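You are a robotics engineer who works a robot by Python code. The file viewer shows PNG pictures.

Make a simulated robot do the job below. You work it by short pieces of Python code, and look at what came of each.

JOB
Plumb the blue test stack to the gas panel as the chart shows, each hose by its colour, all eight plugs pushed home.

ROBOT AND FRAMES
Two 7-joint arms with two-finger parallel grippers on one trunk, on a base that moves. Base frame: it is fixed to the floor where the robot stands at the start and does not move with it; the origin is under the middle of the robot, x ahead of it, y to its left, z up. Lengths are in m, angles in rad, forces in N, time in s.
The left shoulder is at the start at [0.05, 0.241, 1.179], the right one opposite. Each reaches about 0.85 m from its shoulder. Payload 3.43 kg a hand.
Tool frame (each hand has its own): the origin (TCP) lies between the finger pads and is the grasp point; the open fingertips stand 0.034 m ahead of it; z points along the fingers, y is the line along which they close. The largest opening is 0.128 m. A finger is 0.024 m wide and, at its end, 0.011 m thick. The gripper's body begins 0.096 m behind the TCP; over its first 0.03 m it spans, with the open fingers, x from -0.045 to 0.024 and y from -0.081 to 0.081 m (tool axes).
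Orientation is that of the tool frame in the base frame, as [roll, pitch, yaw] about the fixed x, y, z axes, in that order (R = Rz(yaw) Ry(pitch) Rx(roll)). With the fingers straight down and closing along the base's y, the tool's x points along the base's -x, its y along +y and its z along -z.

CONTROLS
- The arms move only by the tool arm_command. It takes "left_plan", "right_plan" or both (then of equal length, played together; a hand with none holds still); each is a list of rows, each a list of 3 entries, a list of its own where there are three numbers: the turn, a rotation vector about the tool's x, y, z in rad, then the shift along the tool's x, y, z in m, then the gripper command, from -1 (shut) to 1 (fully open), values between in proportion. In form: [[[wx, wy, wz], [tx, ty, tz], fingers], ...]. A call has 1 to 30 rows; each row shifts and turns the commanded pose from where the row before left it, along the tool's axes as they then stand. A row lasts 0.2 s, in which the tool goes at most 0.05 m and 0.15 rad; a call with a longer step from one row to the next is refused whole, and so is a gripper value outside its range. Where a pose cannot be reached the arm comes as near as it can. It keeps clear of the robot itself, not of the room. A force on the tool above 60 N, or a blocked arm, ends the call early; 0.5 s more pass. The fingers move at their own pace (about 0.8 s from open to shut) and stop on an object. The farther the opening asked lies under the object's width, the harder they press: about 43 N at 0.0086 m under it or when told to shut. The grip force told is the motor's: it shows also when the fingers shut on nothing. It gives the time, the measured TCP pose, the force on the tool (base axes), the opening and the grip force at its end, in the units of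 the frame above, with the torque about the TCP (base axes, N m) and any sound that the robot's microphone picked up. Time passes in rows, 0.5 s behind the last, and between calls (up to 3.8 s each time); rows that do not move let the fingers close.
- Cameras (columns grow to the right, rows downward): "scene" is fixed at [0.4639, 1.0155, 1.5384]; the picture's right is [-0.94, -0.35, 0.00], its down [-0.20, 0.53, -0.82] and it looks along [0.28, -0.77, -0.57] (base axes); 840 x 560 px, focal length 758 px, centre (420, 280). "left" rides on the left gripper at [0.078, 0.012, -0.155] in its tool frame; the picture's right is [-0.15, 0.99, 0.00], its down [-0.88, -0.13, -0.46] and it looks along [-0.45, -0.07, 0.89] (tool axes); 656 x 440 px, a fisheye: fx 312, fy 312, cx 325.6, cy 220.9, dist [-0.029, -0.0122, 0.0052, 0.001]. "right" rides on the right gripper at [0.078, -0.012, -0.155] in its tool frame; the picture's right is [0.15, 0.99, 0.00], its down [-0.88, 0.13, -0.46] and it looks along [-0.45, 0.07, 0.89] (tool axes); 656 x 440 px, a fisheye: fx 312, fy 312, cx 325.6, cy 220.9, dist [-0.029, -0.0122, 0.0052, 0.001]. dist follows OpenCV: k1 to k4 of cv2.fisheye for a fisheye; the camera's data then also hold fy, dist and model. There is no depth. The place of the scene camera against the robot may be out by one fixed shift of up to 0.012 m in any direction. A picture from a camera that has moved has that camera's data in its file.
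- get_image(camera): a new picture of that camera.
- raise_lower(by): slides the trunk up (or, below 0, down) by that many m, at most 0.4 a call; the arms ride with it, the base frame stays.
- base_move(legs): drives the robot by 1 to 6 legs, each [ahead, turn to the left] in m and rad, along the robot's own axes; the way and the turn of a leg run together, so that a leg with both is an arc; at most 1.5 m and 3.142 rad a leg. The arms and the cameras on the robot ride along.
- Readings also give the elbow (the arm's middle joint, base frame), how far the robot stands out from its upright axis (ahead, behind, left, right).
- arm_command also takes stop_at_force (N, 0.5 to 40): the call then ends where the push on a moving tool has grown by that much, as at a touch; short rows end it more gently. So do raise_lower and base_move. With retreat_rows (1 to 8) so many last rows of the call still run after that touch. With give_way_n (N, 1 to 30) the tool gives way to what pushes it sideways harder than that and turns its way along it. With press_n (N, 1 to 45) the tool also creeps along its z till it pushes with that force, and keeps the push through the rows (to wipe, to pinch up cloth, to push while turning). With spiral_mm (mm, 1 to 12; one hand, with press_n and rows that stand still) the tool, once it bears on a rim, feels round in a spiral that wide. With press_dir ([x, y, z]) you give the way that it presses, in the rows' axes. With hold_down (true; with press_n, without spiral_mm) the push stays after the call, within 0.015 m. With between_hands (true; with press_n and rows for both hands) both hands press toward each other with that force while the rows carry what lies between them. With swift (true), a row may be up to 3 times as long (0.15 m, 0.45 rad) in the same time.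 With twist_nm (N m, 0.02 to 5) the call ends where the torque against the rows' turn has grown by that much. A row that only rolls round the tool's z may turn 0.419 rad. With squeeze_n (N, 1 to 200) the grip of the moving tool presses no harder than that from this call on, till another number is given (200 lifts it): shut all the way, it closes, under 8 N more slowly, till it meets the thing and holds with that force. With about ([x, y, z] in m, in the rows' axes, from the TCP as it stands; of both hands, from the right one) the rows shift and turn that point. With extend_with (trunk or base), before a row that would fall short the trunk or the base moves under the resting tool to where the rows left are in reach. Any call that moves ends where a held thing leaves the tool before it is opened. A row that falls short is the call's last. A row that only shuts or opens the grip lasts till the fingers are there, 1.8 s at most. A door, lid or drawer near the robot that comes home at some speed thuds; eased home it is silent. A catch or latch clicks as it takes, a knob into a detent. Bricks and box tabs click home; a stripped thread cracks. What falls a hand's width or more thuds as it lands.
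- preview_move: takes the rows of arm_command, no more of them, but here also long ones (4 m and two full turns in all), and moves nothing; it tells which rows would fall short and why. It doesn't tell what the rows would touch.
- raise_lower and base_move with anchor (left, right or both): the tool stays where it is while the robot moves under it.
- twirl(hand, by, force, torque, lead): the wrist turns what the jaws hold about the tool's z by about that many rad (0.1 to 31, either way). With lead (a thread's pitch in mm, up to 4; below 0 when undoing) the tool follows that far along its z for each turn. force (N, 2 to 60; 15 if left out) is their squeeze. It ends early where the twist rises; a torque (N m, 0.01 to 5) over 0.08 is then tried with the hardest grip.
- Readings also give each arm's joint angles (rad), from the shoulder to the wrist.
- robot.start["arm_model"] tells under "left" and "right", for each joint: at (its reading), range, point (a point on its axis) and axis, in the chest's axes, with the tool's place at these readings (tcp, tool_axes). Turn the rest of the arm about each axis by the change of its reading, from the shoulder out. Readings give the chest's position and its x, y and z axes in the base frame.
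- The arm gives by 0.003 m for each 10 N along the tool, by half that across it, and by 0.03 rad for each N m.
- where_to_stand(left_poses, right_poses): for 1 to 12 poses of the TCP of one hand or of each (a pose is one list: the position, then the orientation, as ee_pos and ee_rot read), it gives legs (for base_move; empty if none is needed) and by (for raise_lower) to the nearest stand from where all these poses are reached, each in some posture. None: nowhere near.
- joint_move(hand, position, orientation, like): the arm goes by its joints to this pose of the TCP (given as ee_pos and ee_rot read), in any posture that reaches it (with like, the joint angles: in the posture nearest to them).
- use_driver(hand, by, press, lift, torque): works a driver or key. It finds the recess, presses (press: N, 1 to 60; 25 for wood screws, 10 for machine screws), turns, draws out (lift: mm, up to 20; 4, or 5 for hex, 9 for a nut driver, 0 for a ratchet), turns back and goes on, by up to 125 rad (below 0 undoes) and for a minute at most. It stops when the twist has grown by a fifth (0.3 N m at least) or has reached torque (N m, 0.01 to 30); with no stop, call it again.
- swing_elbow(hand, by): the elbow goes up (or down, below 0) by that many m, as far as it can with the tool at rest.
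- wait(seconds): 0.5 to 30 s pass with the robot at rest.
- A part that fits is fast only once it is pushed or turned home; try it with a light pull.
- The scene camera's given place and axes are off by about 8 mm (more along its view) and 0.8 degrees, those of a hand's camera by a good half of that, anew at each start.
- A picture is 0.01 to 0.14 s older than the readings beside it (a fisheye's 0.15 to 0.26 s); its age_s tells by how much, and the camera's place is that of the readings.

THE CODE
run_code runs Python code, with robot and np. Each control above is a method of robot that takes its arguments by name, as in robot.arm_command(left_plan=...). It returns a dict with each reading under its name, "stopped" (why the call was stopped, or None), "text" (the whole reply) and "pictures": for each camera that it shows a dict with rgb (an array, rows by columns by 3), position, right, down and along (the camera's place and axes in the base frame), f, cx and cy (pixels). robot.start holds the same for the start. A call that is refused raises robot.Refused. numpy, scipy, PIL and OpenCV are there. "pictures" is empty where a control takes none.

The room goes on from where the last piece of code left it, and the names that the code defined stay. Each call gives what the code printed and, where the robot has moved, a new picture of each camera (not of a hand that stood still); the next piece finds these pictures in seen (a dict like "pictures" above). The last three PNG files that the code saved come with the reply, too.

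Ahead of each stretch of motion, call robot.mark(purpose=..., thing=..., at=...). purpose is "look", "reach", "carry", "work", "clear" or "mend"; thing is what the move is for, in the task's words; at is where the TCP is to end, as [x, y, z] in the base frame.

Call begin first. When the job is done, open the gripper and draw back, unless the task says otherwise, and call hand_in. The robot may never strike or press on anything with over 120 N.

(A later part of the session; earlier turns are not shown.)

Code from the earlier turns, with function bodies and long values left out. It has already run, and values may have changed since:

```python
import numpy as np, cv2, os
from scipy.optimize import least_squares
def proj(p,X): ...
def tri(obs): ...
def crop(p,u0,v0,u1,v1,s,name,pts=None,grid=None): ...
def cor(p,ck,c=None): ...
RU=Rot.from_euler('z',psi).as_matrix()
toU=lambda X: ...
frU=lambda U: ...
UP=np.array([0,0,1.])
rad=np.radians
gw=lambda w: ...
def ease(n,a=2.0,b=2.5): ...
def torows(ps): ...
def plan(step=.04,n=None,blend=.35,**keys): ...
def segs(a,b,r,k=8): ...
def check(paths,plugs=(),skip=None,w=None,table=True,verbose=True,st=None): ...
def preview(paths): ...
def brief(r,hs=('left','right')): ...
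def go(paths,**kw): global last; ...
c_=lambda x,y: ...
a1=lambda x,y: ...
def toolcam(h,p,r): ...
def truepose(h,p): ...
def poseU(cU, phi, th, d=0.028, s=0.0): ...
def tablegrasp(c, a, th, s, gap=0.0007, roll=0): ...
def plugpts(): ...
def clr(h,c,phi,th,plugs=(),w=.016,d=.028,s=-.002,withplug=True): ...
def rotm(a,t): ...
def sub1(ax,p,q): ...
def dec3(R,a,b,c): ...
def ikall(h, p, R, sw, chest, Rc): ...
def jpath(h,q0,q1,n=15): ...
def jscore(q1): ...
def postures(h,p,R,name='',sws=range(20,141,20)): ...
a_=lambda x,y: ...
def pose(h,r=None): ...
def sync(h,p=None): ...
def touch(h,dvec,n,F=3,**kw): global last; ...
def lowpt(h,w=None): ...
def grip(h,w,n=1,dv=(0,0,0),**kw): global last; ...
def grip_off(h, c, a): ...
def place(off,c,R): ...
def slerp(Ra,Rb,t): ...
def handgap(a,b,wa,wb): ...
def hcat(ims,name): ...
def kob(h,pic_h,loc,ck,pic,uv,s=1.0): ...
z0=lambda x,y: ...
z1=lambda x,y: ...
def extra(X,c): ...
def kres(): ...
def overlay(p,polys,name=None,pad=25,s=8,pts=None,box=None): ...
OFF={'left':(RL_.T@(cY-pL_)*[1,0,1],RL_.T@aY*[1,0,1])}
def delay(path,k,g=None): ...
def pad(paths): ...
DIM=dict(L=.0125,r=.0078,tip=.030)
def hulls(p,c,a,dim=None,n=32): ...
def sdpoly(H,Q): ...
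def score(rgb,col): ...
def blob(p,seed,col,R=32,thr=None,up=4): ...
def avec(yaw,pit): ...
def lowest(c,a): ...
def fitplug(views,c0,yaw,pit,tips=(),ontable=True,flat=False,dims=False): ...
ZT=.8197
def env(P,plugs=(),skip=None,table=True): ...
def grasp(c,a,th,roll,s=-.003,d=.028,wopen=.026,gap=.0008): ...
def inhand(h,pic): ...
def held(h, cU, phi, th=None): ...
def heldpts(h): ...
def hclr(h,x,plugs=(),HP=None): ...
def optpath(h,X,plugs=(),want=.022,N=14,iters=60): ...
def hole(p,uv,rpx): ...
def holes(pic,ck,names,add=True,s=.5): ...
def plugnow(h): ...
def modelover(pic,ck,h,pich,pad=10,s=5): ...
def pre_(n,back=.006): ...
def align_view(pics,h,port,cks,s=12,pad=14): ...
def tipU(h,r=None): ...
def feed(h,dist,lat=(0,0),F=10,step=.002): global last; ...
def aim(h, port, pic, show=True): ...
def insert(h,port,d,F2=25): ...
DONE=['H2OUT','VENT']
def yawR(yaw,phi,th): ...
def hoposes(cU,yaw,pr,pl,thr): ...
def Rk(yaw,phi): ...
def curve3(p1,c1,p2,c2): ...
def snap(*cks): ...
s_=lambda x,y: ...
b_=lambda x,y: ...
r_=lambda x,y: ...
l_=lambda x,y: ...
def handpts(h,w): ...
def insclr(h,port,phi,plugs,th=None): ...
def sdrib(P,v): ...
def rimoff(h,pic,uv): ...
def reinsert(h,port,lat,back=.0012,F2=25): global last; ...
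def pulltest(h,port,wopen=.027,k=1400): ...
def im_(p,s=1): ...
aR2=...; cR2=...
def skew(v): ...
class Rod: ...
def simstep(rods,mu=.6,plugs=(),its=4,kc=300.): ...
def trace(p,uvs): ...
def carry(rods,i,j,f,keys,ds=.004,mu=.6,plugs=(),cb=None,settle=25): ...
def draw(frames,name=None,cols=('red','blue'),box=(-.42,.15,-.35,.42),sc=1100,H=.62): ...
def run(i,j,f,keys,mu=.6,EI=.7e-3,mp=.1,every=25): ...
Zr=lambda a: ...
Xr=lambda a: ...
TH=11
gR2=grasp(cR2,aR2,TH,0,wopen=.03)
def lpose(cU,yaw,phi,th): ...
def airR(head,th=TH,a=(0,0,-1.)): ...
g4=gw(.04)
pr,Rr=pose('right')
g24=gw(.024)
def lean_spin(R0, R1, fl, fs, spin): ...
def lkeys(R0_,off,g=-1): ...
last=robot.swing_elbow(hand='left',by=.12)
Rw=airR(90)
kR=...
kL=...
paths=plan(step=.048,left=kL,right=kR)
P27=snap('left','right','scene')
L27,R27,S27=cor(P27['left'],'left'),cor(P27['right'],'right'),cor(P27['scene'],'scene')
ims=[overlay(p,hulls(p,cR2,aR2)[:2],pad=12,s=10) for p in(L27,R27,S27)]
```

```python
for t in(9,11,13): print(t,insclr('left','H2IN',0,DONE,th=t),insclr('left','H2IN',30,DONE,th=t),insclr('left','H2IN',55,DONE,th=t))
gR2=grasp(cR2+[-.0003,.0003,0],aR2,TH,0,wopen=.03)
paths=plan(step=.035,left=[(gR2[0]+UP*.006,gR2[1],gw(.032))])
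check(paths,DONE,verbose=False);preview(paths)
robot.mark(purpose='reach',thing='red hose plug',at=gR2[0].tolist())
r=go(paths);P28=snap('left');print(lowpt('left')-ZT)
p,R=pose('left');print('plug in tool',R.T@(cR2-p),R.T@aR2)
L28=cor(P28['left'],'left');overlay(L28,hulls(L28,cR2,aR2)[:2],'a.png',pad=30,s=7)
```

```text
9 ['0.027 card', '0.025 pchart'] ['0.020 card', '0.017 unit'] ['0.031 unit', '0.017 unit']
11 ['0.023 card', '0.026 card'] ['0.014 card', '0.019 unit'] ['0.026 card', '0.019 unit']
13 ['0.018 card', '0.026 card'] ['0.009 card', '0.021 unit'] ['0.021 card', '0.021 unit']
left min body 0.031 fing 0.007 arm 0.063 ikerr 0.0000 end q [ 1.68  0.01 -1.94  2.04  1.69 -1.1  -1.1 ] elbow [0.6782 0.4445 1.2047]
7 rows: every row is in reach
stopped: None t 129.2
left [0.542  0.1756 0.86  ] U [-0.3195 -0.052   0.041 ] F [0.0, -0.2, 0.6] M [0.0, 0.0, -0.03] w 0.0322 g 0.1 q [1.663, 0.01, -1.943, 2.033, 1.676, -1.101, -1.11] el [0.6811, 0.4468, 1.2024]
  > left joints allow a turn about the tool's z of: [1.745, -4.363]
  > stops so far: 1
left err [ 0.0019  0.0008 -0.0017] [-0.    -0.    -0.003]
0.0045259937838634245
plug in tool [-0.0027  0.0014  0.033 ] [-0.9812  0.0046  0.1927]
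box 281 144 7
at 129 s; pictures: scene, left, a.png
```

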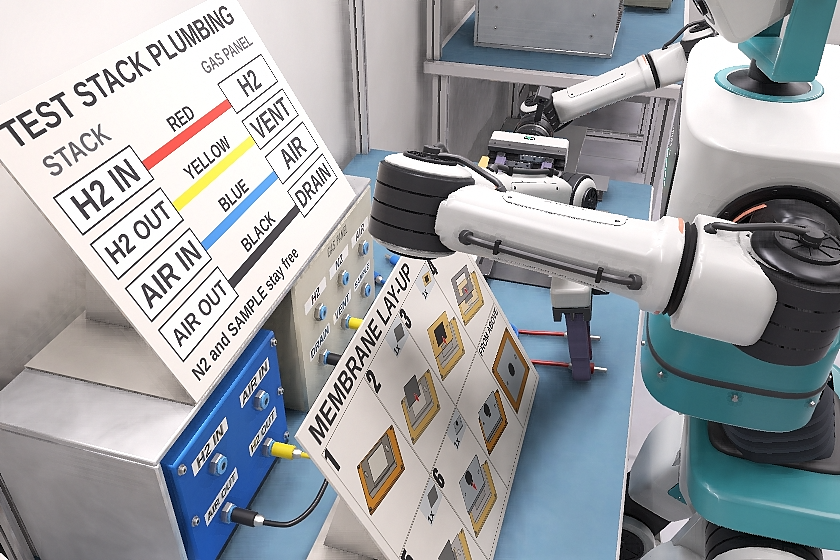

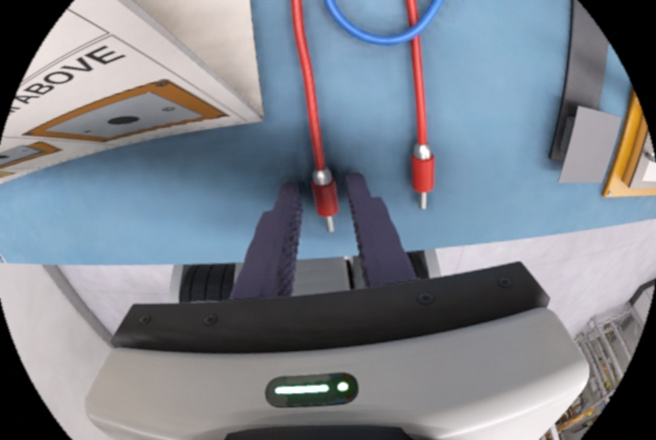

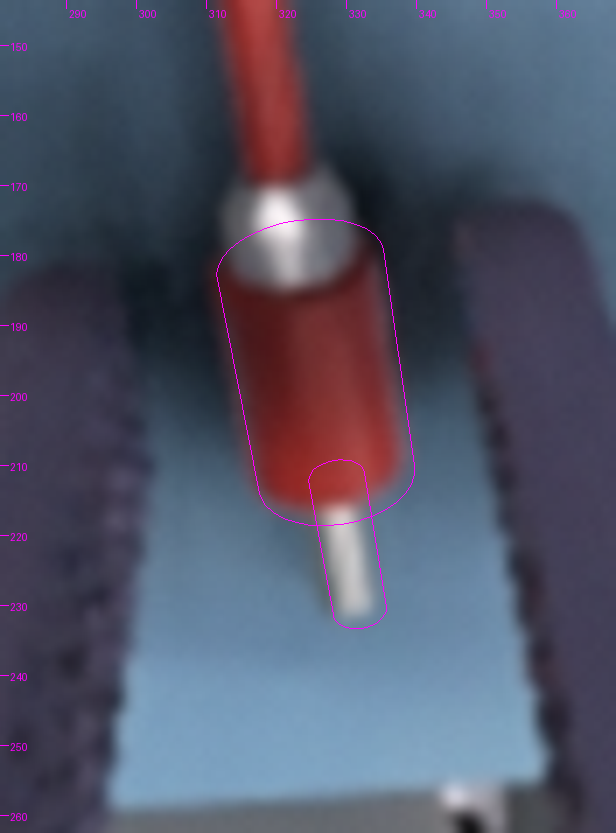

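```python
robot.mark(purpose='reach',thing='red hose plug',at=gR2[0].tolist())
r=touch('left',-UP*.009+R[:,0]*.0012+R[:,1]*.0008,4,F=3);print(lowpt('left')-ZT)
r=grip('left',0,dv=UP*(.0006 if r['stopped'] else 0))
P29=snap('left','scene','right');p,R=pose('left');print('plug in tool',R.T@(cR2-p),R.T@aR2,lowpt('left')-ZT)
```

```text
stopped: stopped in row 4 (left hand): the force on the tool changed by as much as was asked; the commanded pose now lies on the row's line, as far along as the tool got t 130.4
left [0.5429 0.1753 0.8564] U [-0.3186 -0.0524  0.0374] F [0.4, -0.8, -1.4] M [-0.02, 0.02, -0.03] w 0.0322 g 0.1 q [1.656, 0.01, -1.951, 2.028, 1.667, -1.098, -1.114] el [0.6782, 0.4422, 1.1955]
  > left joints allow a turn about the tool's z of: [1.745, -4.189]
  > stops so far: 1
  > stopped in row 4 (left hand): the force on the tool changed by as much as was asked; the commanded pose now lies on the row's line, as far along as the tool got
0.0010043878287689934
stopped: None t 131.4
left [0.5429 0.1757 0.8561] U [-0.3186 -0.052   0.0371] F [-0.5, -0.1, 0.5] M [0.02, 0.03, -0.01] w 0.0141 g 43.4 q [1.656, 0.014, -1.951, 2.032, 1.665, -1.098, -1.114] el [0.6784, 0.4463, 1.1981]
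  > left joints allow a turn about the tool's z of: [1.745, -4.189]
  > stops so far: 1
plug in tool [-0.0047  0.0005  0.0293] [-0.9816  0.0015  0.1908] 0.0005811357190176336
at 131 s; pictures: scene, left
```

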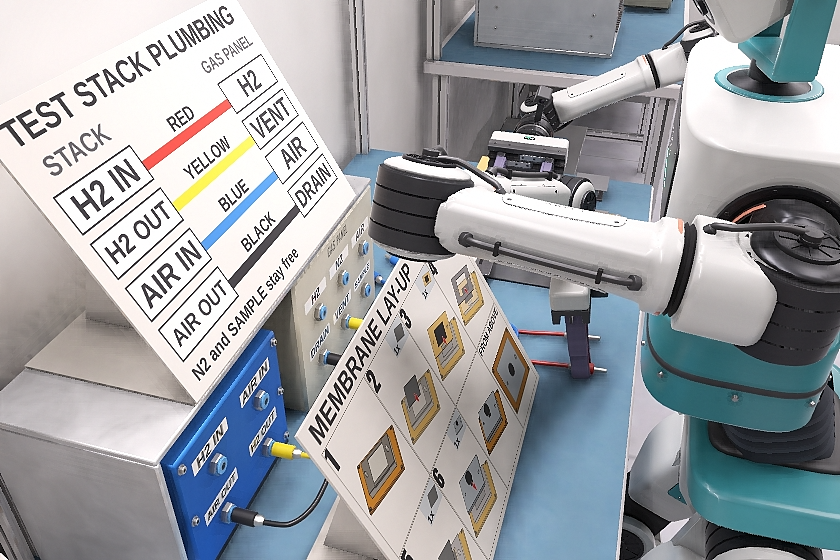

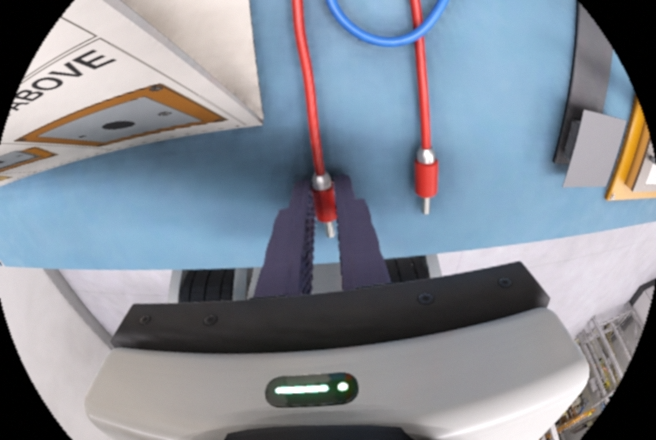

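```python
def showhand(h,pic,name='a.png'):
    T=inhand(h,pic);return overlay(T,hulls(T,*OFF[h])[:2],name,pad=16,s=10)
OFF['left']=(np.array([-.0035,0,.0289]),np.array([-np.cos(rad(11)),0,np.sin(rad(11))]))
showhand('left',P29['left'])
R0_=pose('left')[1];Rh=lpose([0,0,0],0,55,TH)[1]
LK=[([-.322,-.056,.06],0,0),([-.285,-.075,.13],.05,0),([-.19,-.11,.26],.35,0),([-.08,-.14,.36],.7,.03),([-.015,-.155,.45],.95,.2),([-.04,-.16,.56],1,.65),([-.10,-.16,.615],1,1)]
lift=plan(step=.042,left=lkeys(R0_,OFF['left'][0]));check(lift,DONE,w=.015,verbose=False);preview(lift)
kS=[(c,RU.T@lean_spin(R0_,Rh,a,b,-1)@R0_.T@RU) for c,a,b in LK]
rods,fr=run(0,0,.6,kS,mu=.8);draw(fr,'b.png',box=(-.42,.15,-.35,.15),H=.68)
```

```text
box 293 162 10
left min body 0.028 fing 0.001 arm 0.059 ikerr 0.0000 end q [ 2.46  0.21 -1.56  1.07  2.54 -1.16  1.21] elbow [0.5594 0.4979 1.4179]
37 rows: every row is in reach
other hose lifted to 0.110 free plug [array([-0.177, -0.15 ,  0.115]), array([ 0.068,  0.043, -0.997])] other plugs [ 0.033 -0.184  0.008] [ 0.008 -0.233  0.008]
at 131 s; pictures: scene, a.png, b.png
```

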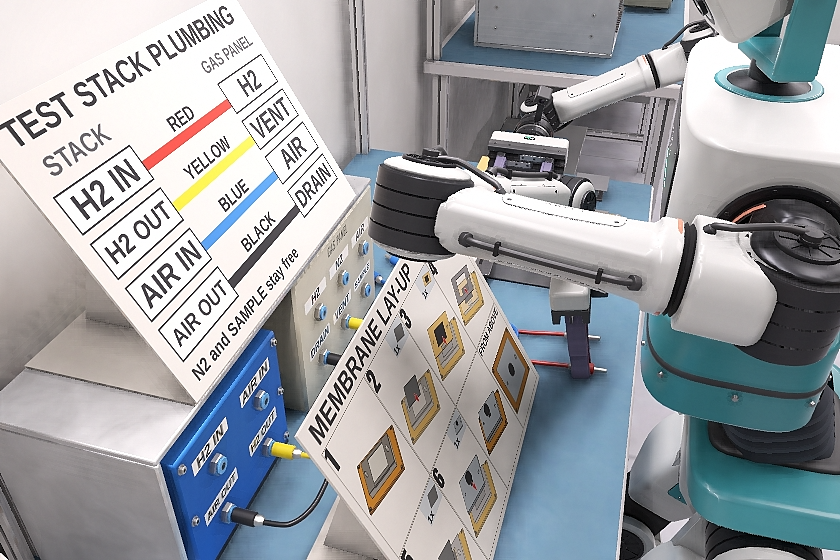

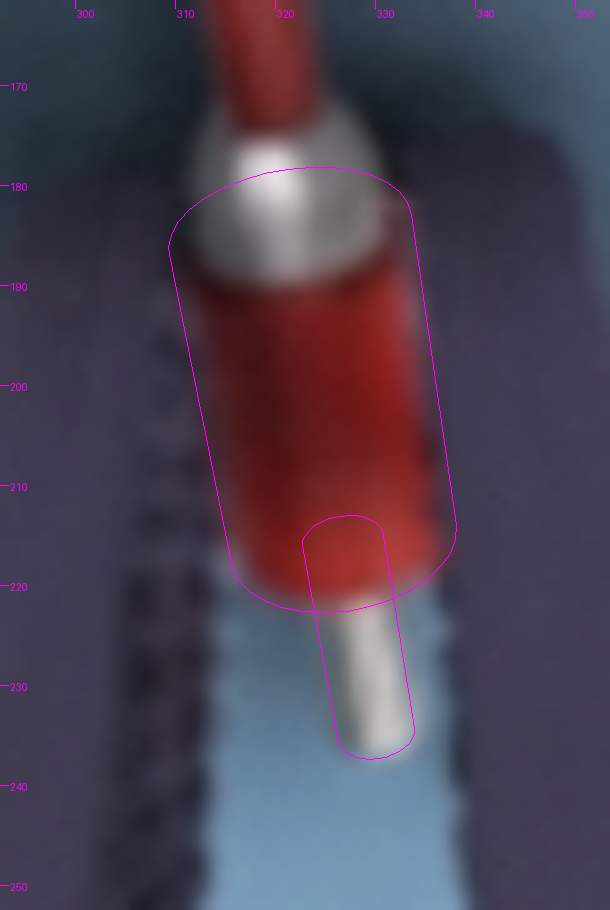

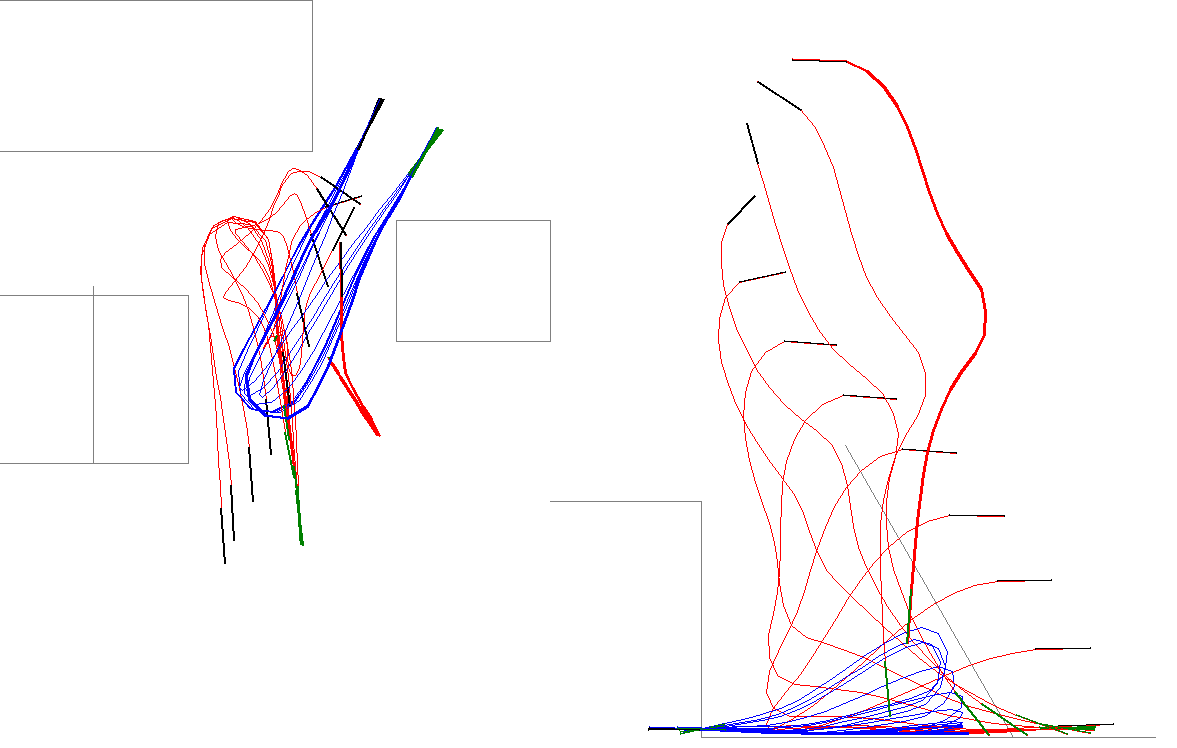

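```python
LK=[([-.322,-.056,.06],0,0),([-.285,-.075,.13],.05,0),([-.19,-.11,.26],.35,0),([-.08,-.14,.36],.7,.03),([-.02,-.155,.45],.95,.18),([-.02,-.158,.52],1,.4)]
ks=lkeys(R0_,OFF['left'][0]);lift=plan(step=.04,left=ks);check(lift,DONE,w=.015,verbose=False);preview(lift)
robot.mark(purpose='carry',thing='red hose, out from under the blue hose',at=ks[-1][0].tolist())
r=go(lift);P30=snap('left','right','scene')
im_(P30['right'],2).save('a.png')
```

```text
left min body 0.028 fing 0.001 arm 0.059 ikerr 0.0000 end q [ 2.09  0.23 -1.35  1.12  2.18 -1.13 -0.67] elbow [0.6288 0.5082 1.3351]
23 rows: every row is in reach
stopped: None t 136.4
left [0.8435 0.1118 1.3527] U [-0.0224 -0.1341  0.5337] F [-0.3, 0.3, -0.5] M [0.0, 0.03, -0.04] w 0.0141 g 43.1 q [2.073, 0.211, -1.319, 1.11, 2.147, -1.148, -0.661] el [0.6324, 0.504, 1.333]
  > left joints allow a turn about the tool's z of: [2.443, -3.84]
  > stops so far: 1
left err [ 0.0023 -0.0013  0.0001] [ 0.006  0.002 -0.004]
at 137 s; pictures: scene, left, a.png
```

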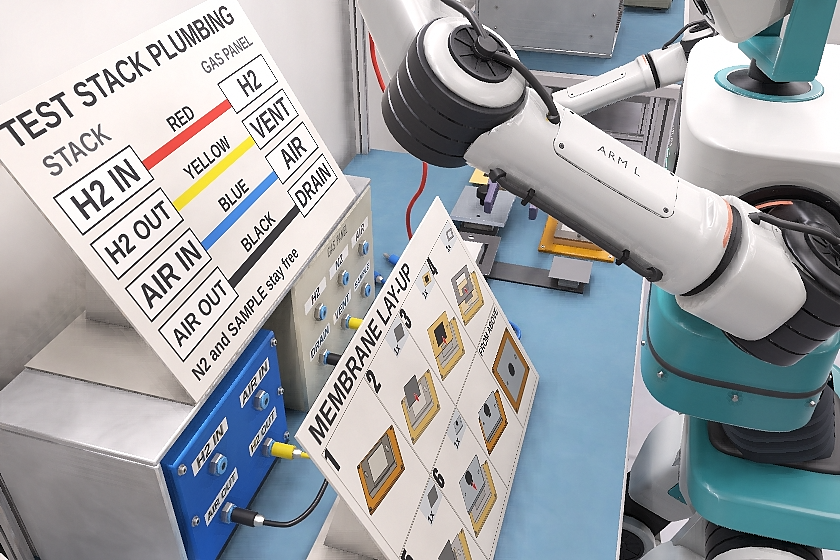

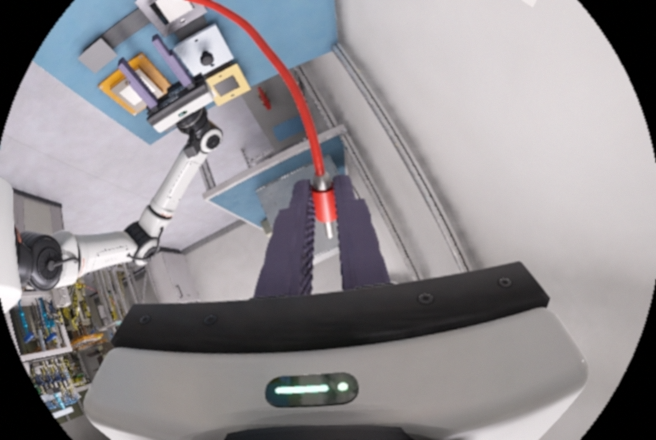

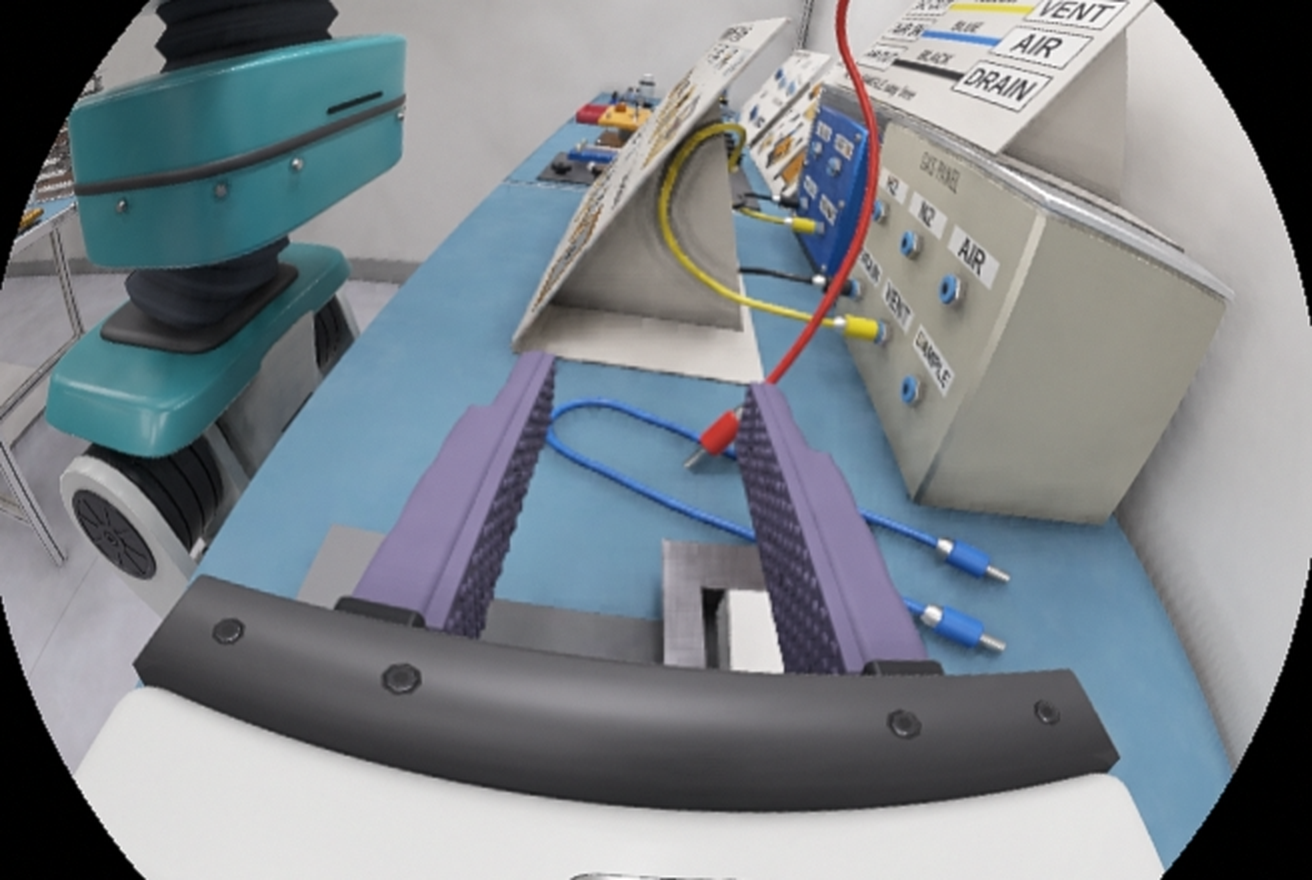

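```python
LK=[([-.055,-.16,.575],1,.7),([-.10,-.16,.61],1,1)]
ks=lkeys(R0_,OFF['left'][0]);lift=plan(step=.042,left=ks);check(lift,DONE,w=.015,verbose=False);preview(lift)
robot.mark(purpose='carry',thing='red hose, lower plug to the right hand',at=ks[-1][0].tolist())
r=go(lift);P31=snap('left','right','scene')
im_(P31['right'],2).save('a.png')
```

```text
left min body 0.172 fing 0.170 arm 0.205 ikerr 0.0000 end q [ 2.43  0.22 -1.52  1.09  2.49 -1.15  1.23] elbow [0.5649 0.5015 1.4129]
17 rows: every row is in reach
stopped: None t 141.7
left [0.7574 0.1018 1.4452] U [-0.109  -0.1388  0.6262] F [0.0, -0.2, -0.4] M [0.06, -0.02, -0.01] w 0.0141 g 43.1 q [2.414, 0.213, -1.492, 1.098, 2.459, -1.157, 1.25] el [0.5693, 0.4989, 1.4115]
  > left joints allow a turn about the tool's z of: [4.363, -1.92]
  > stops so far: 1
left err [ 0.0001 -0.0015  0.0003] [-0.002 -0.001  0.   ]
at 142 s; pictures: scene, left, a.png
```

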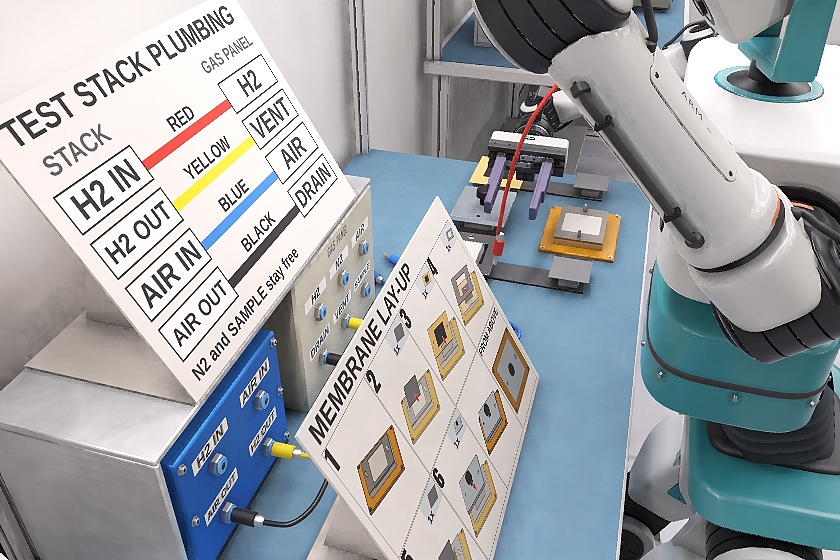

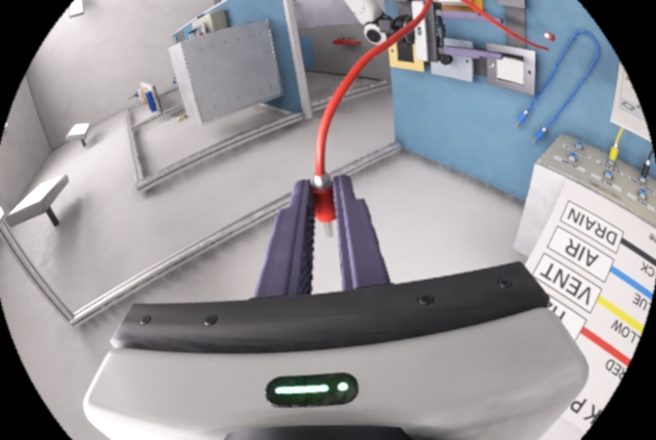

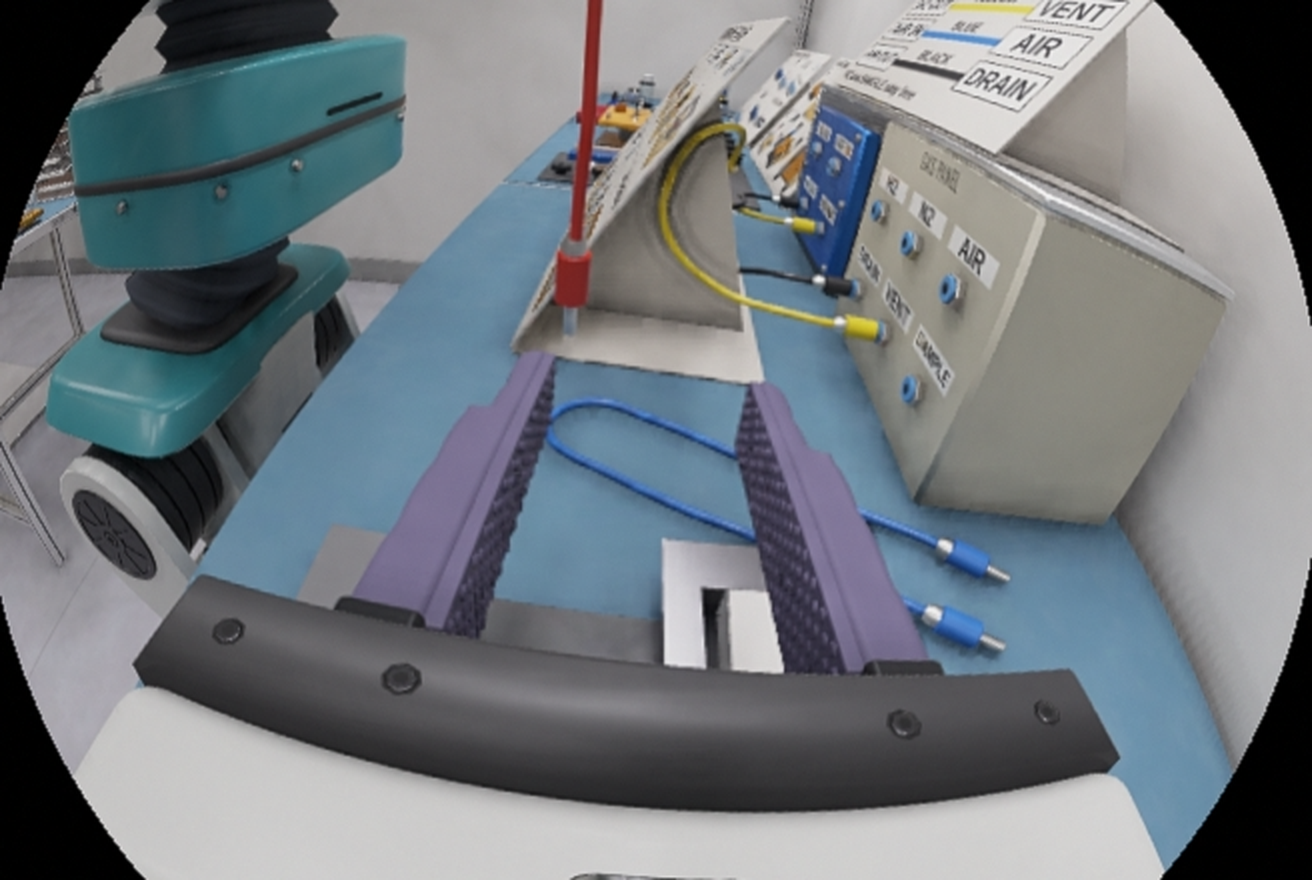

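```python
def redc(p,box,col='red',thr=.12):
    u0,v0,u1,v1=box;s=score(p['rgb'][v0:v1,u0:u1],col);m=cv2.morphologyEx((s>thr).astype(np.uint8),cv2.MORPH_OPEN,np.ones((7,7),np.uint8));yy,xx=np.nonzero(m);return np.array([xx.mean()+u0,yy.mean()+v0]).round(1)
for i in range(3):
    P32=snap('left','right','scene');print(redc(P32['right'],(240,110,400,200)),redc(P32['scene'],(460,200,560,290)))
hcat([crop(P32['right'],250,90,370,190,6,'/tmp/t.bmp'),crop(P32['scene'],475,215,525,275,10,'/tmp/t.bmp'),crop(P32['left'],520,15,575,70,8,'/tmp/t.bmp')],'a.png')
```

```text
[310.4 139.8] [542.5 236. ]
[308.4 139.4] [542.8 235.8]
[308.4 139.3] [542.9 235.8]
at 147 s; pictures: a.png
```

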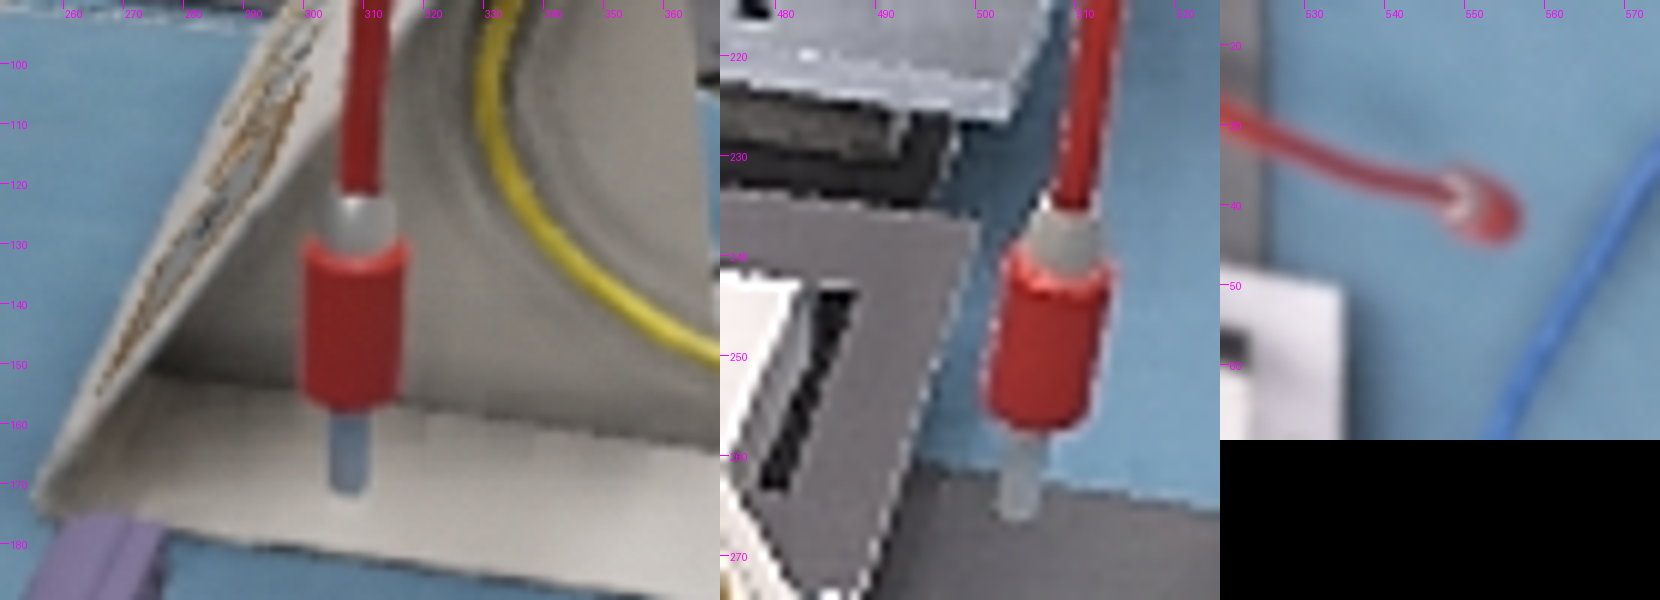

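```python
P32=snap('left','right','scene');print(redc(P32['right'],(240,110,400,200)),redc(P32['scene'],(470,200,535,290)))
L32,R32,S32=cor(P32['left'],'left'),cor(P32['right'],'right'),cor(P32['scene'],'scene')
hcat([crop(P32['right'],280,110,340,185,10,'/tmp/t.bmp'),crop(P32['scene'],485,220,530,275,12,'/tmp/t.bmp'),crop(P32['left'],535,25,570,60,12,'/tmp/t.bmp')],'a.png')
```

```text
[308.4 139.4] [507.  249.5]
at 147 s; pictures: a.png
```

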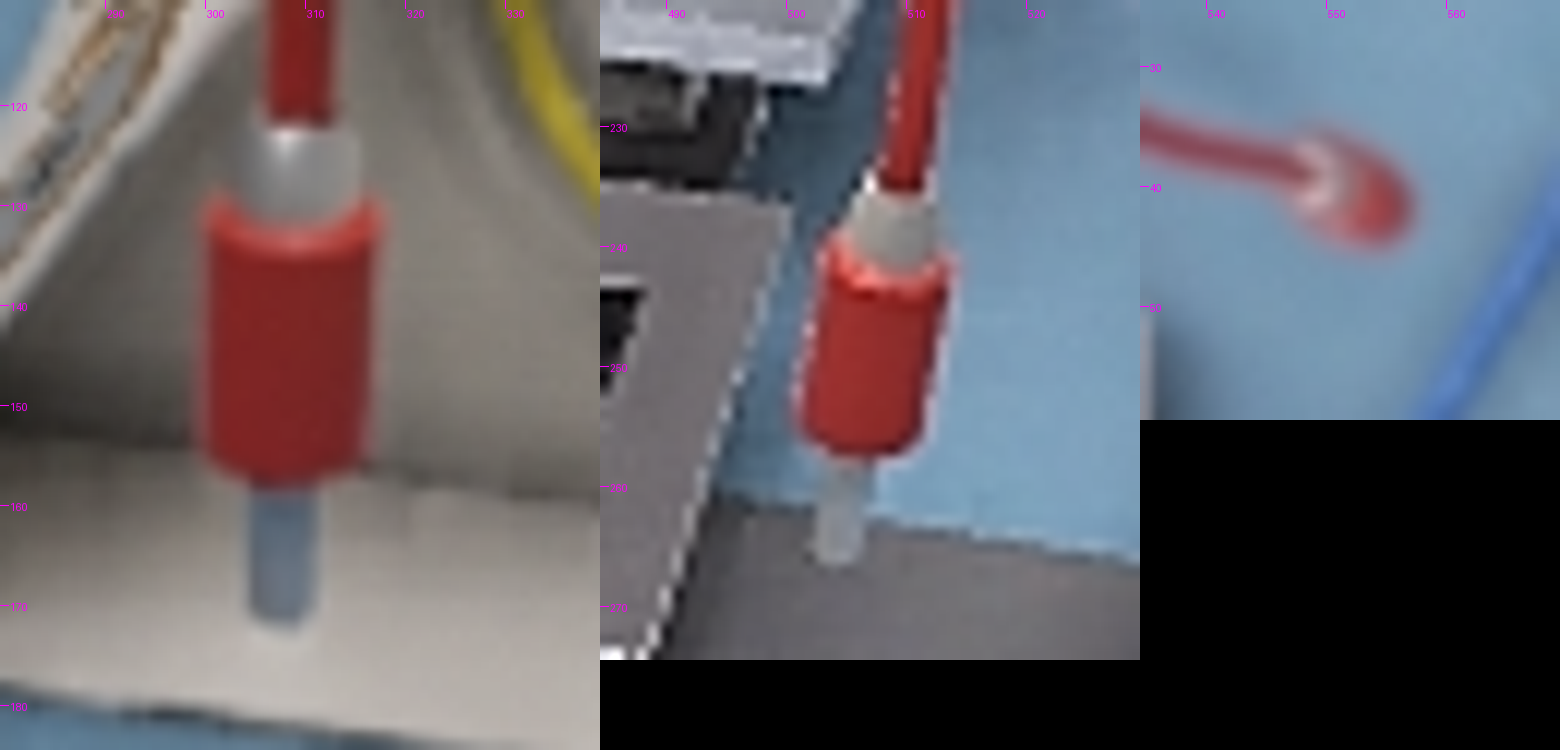

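```python
print(DIM)
def fitfree(views,c0,a0,tips=(),shift=.001):
    # like fitplug, any attitude; each picture may sit a little off (shift, m)
    a0=np.array(a0,float);a0/=np.linalg.norm(a0);B=np.linalg.svd(a0[None])[2][1:].T;A=lambda x:(a0+B@x[3:5])/np.linalg.norm(a0+B@x[3:5])
    pics=[];[pics.append(p) for p in [v[0] for v in views]+[t[0] for t in tips] if not any(p is q for q in pics)];ix=lambda p:[p is q for q in pics].index(True)
    x=np.r_[c0,0,0,np.zeros(3*len(pics))];C=lambda x,p:x[:3]+x[5+3*ix(p):8+3*ix(p)]
    for it in range(3):
        keep=[]
        for p,Q in views:
            H=hulls(p,C(x,p),A(x));k=(sdpoly(H[1],Q)>1)&(sdpoly(H[2],Q)>1.5)&(np.abs(sdpoly(H[0],Q))<(6,3,2)[it]);keep.append(Q[k])
        def f(x):
            a=A(x);r=[sdpoly(hulls(p,C(x,p),a)[0],Q)*np.sqrt(12/max(len(Q),1))/.5 for (p,_),Q in zip(views,keep) if len(Q)]
            r+=[(proj(p,C(x,p)+a*(DIM['tip'] if s is None else s))-uv)/sg for p,uv,s,sg in tips];r.append(x[5:]/shift);return np.concatenate(r)
        s=least_squares(f,x,x_scale=[1e-3]*3+[.03]*2+[1e-3]*(len(x)-5),loss='soft_l1');x=s.x
    sd=np.sqrt(np.diag(np.linalg.inv(s.jac.T@s.jac)));print('U',toU(x[:3]),'axis U',A(x)@RU,'cost %.1f'%s.cost,'sd',sd[:5],'shifts',x[5:].reshape(-1,3)@RU)
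    return x[:3],A(x),[C(x,p) for p in pics]
c0,e=tri([(R32,308.4,143),(S32,507,249.5),(L32,552,41)]);print(toU(c0),e)
t1,e=tri([(R32,309.5,122),(S32,509.7,235),(L32,548.5,38.7)]);print(toU(t1),e,np.linalg.norm(t1-c0))
views=[(R32,blob(R32,(308,144),'red',R=26,thr=.12)),(S32,blob(S32,(507,250),'red',R=16,thr=.12))]
cH,aH,cs=fitfree(views,c0,[0,0,-1],tips=[(R32,(307.4,170.6),None,.5),(S32,(504.3,265.3),None,.5),(L32,(553.6,42.3),.0125,.5),(L32,(550.2,39.7),-.0125,.5)])
hcat([overlay(p,hulls(p,c,aH),pad=8,s=12) for p,c in zip((R32,S32,L32),cs)],'a.png')
```

```text
{'L': 0.0125, 'r': 0.0078, 'tip': 0.03}
[-0.1915 -0.1491  0.1218] [0.0021 0.0018 0.0033]
[-0.1938 -0.1513  0.1442] [0.0011 0.0008 0.0018] 0.022573279416010686
U [-0.1926 -0.1497  0.1236] axis U [ 0.0832  0.0327 -0.996 ] cost 10.0 sd [0.0009 0.001  0.0009 0.0336 0.0125] shifts [[-0.001  -0.0002  0.0001]
 [-0.0002 -0.     -0.0001]
 [ 0.0031  0.0001 -0.    ]]
box 291 110 12
box 492 225 12
box 538 27 12
at 147 s; pictures: a.png
```

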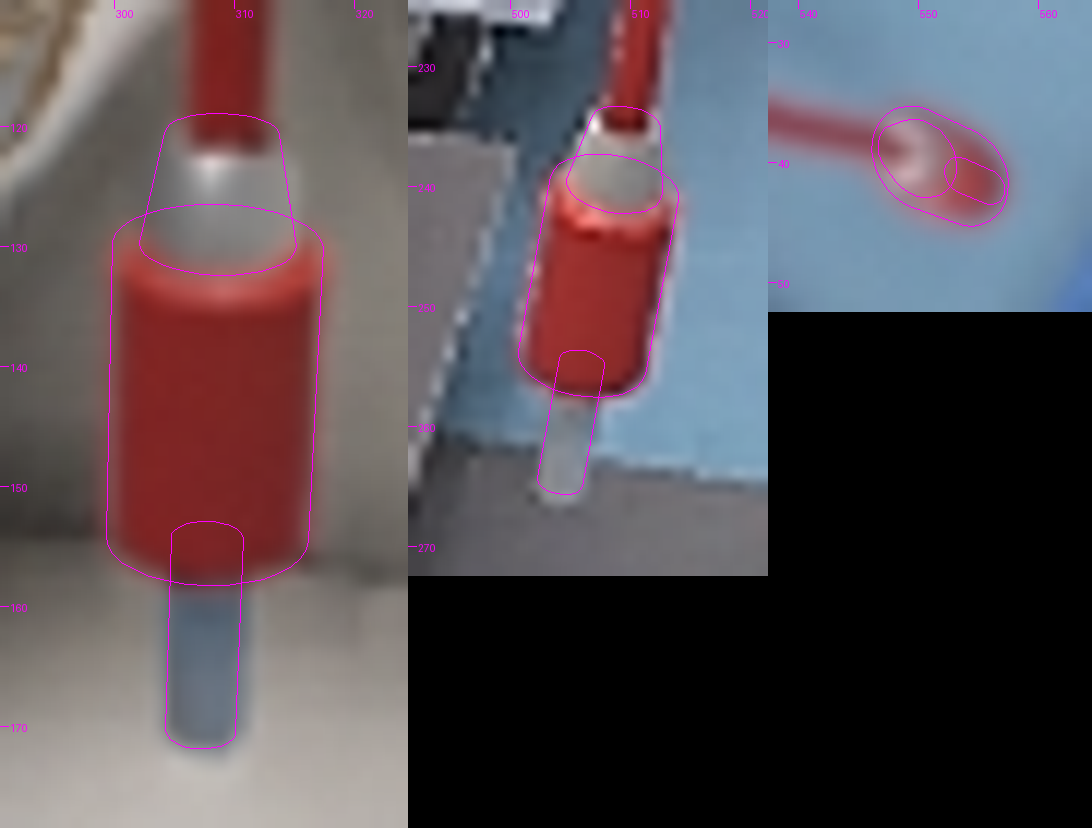

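```python
OFF['right']=(np.array([-.003,0,.027]),np.array([-np.cos(rad(11)),0,np.sin(rad(11))]))
for phi in(-60,-50,-40,-30,-15,0,10,20):
    print(phi,[insclr('right','H2',phi,DONE,th=t) for t in(9,11,13)])
aH=RU@[.083,.04,-.996];aH/=np.linalg.norm(aH)
Rg=airR(92,11,aH);pg=cH-Rg@OFF['right'][0]
paths=plan(step=.035,right=[(pg-Rg[:,2]*.04,Rg,gw(.05)),(pg,Rg,gw(.036))]);check(paths,DONE);preview(paths)
```

```text
-60 [['0.025 unit', '0.002 unit'], ['0.022 card', '0.006 unit'], ['0.016 card', '0.011 unit']]
-50 [['0.025 card', '0.002 unit'], ['0.021 card', '0.006 unit'], ['0.016 card', '0.011 unit']]
-40 [['0.015 card', '0.002 unit'], ['0.009 card', '0.003 card'], ['0.004 card', '0.003 card']]
-30 [['0.015 card', '0.001 card'], ['0.010 card', '0.002 card'], ['0.004 card', '0.003 card']]
-15 [['0.023 card', '0.017 card'], ['0.018 card', '0.017 card'], ['0.013 card', '0.017 card']]
0 [['0.028 card', '0.025 pchart'], ['0.024 card', '0.026 card'], ['0.019 card', '0.026 card']]
10 [['0.026 card', '0.022 pchart'], ['0.021 card', '0.024 card'], ['0.016 card', '0.024 card']]
20 [['0.020 card', '0.017 pchart'], ['0.014 card', '0.018 card'], ['0.009 card', '0.019 card']]
r 0 [-0.176 -0.282  0.136] body 0.051 rack fing 0.071 rack arm 0.086 rack e 0.002 [ 0.47  1.4  -0.91  1.67  2.84 -1.28  1.19]
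r 1 [-0.179 -0.269  0.136] body 0.054 rack fing 0.077 rack arm 0.082 rack e 0.000 [ 0.45  1.4  -0.89  1.71  2.84 -1.25  1.18]
r 2 [-0.186 -0.239  0.137] body 0.060 rack fing 0.078 rack arm 0.071 rack e 0.000 [ 0.44  1.38 -0.9   1.79  2.84 -1.17  1.15]
r 3 [-0.192 -0.206  0.135] body 0.064 rack fing 0.080 rack arm 0.065 rack e 0.000 [ 0.43  1.34 -0.91  1.86  2.81 -1.08  1.15]
r 4 [-0.192 -0.184  0.132] body 0.060 rack fing 0.079 rack arm 0.062 rack e 0.000 [ 0.44  1.3  -0.92  1.9   2.77 -1.02  1.18]
r 5 [-0.192 -0.176  0.131] body 0.059 rack fing 0.079 rack arm 0.062 rack e 0.000 [ 0.44  1.29 -0.93  1.91  2.75 -0.99  1.19]
right min body 0.051 fing 0.071 arm 0.062 ikerr 0.0016 end q [ 0.44  1.29 -0.93  1.91  2.75 -0.99  1.19] elbow [ 0.4597 -0.3267  1.0911]
5 rows: every row is in reach
at 147 s; pictures: scene
```

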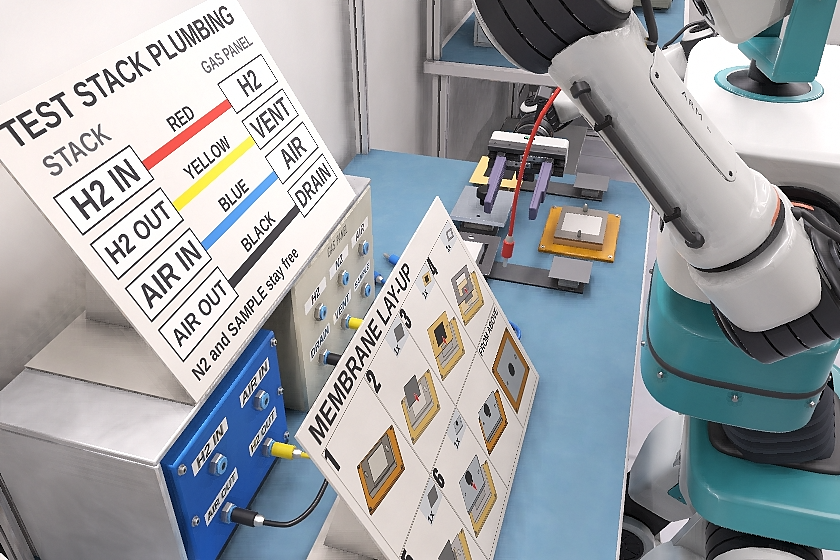

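```python
OFF['right']=(np.array([-.003,0,.027]),np.array([-np.cos(rad(10)),0,np.sin(rad(10))]))
Rg=airR(92,10,aH);pg=cH-Rg@OFF['right'][0]
paths=plan(n=6,right=[(pg-Rg[:,2]*.04,Rg,gw(.05)),(pg,Rg,gw(.036))])
robot.mark(purpose='reach',thing='red hose, second plug',at=pg.tolist())
r=go(paths);P33=snap('left','right','scene')
L33,R33,S33=cor(P33['left'],'left'),cor(P33['right'],'right'),cor(P33['scene'],'scene')
p,R=pose('right');print('plug in tool',R.T@(cH-p),R.T@aH)
hcat([overlay(R33,hulls(R33,cH,aH),pad=25,s=7),overlay(S33,hulls(S33,cH,aH),pad=16,s=11),overlay(L33,hulls(L33,cH,aH),pad=18,s=10)],'a.png')
```

```text
stopped: None t 148.7
right [0.6763 0.0616 0.9492] U [-0.1924 -0.174   0.1302] F [-0.9, -0.8, 0.2] M [-0.06, 0.03, -0.01] w 0.0411 g 0.1 q [0.483, 1.285, -0.986, 1.901, 2.787, -0.995, 1.152] el [0.4615, -0.3261, 1.0938]
  > right joints allow a turn about the tool's z of: [1.92, -4.712]
  > stops so far: 1
right err [-0.0002  0.0021 -0.0001] [0.    0.001 0.006]
plug in tool [-0.0031 -0.0001  0.0266] [-0.9848  0.001   0.1735]
box 283 150 7
box 484 217 11
box 528 15 10
at 149 s; pictures: scene, right, a.png
```

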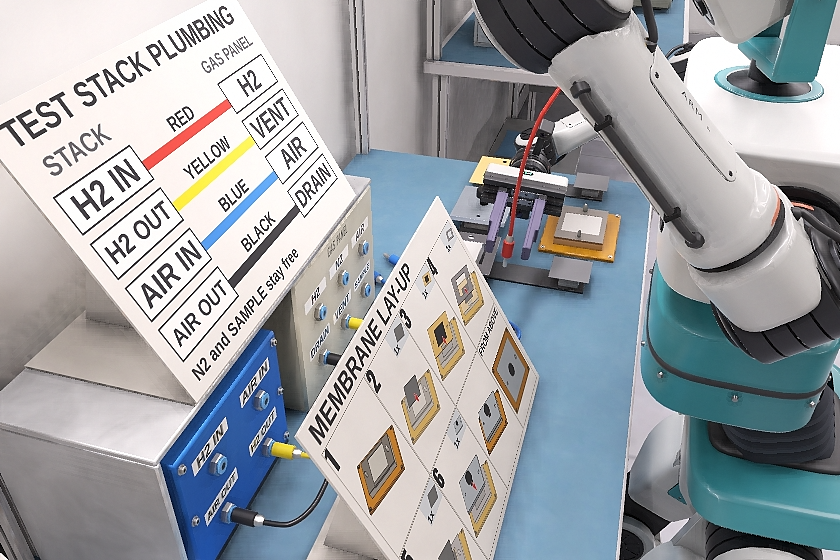

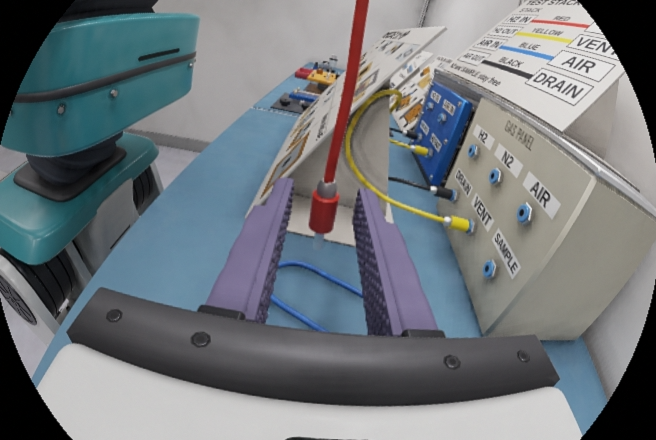

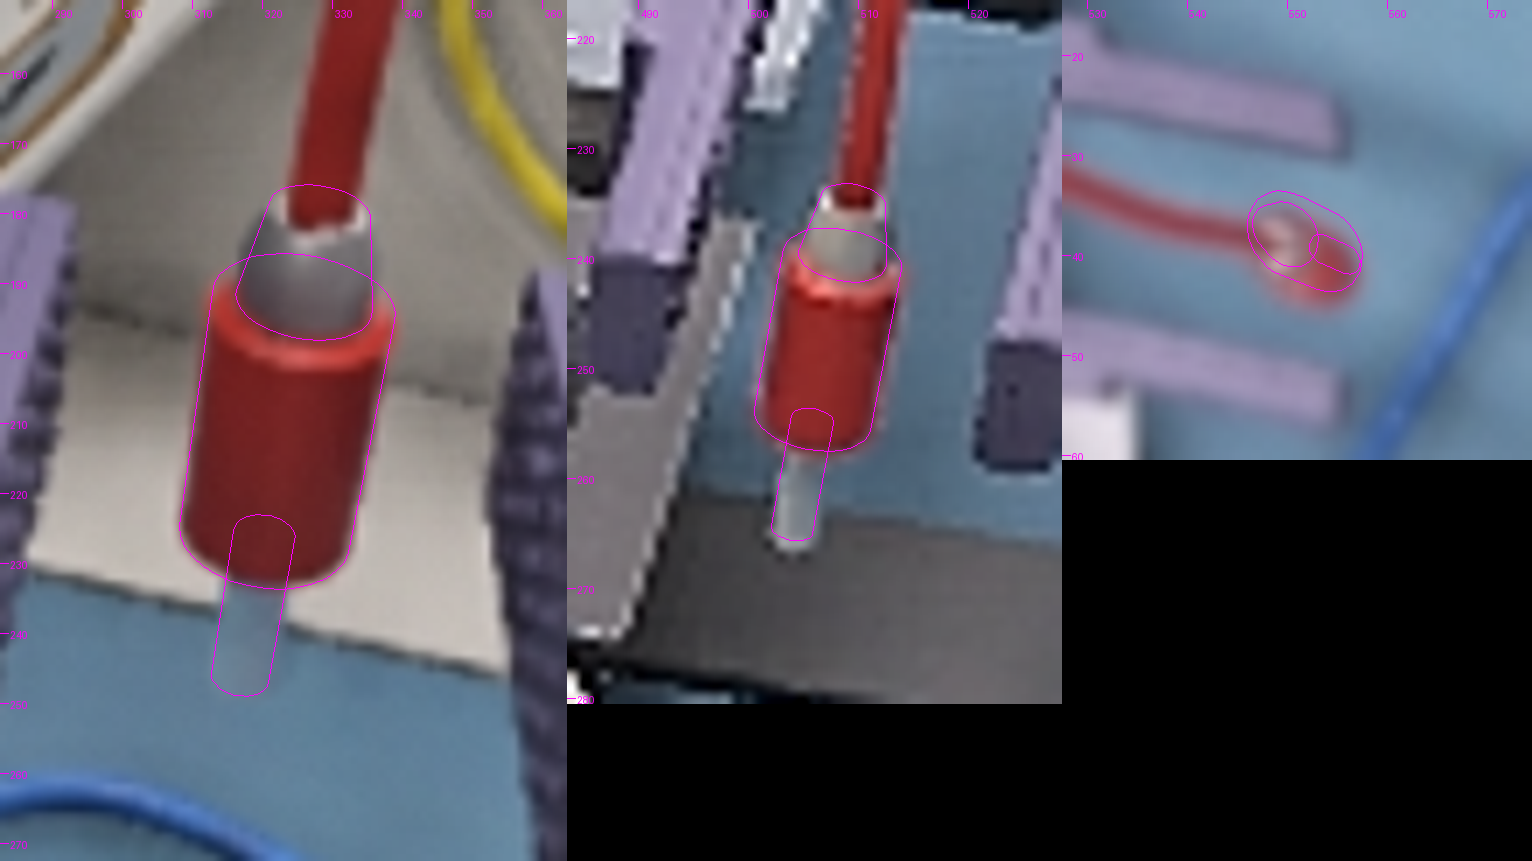

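```python
robot.mark(purpose='reach',thing='red hose, second plug',at=pg.tolist())
r=grip('right',0);P34=snap('left','right','scene')
L34,R34,S34=cor(P34['left'],'left'),cor(P34['right'],'right'),cor(P34['scene'],'scene')
c,a=plugnow('right')
hcat([showhand('right',P34['right'],None),overlay(S34,hulls(S34,c,a),pad=14,s=11),overlay(L34,hulls(L34,c,a),pad=14,s=10)],'a.png')
```

```text
stopped: None t 149.3
right [0.6763 0.0616 0.9492] U [-0.1924 -0.174   0.1302] F [-0.1, 0.4, 0.2] M [0.01, -0.02, -0.01] w 0.0144 g 43.3 q [0.483, 1.285, -0.986, 1.901, 2.787, -0.995, 1.152] el [0.4615, -0.3261, 1.0938]
  > right joints allow a turn about the tool's z of: [1.92, -4.712]
  > stops so far: 1
box 292 169 10
box 486 219 11
box 532 19 10
at 149 s; pictures: scene, right, a.png
```

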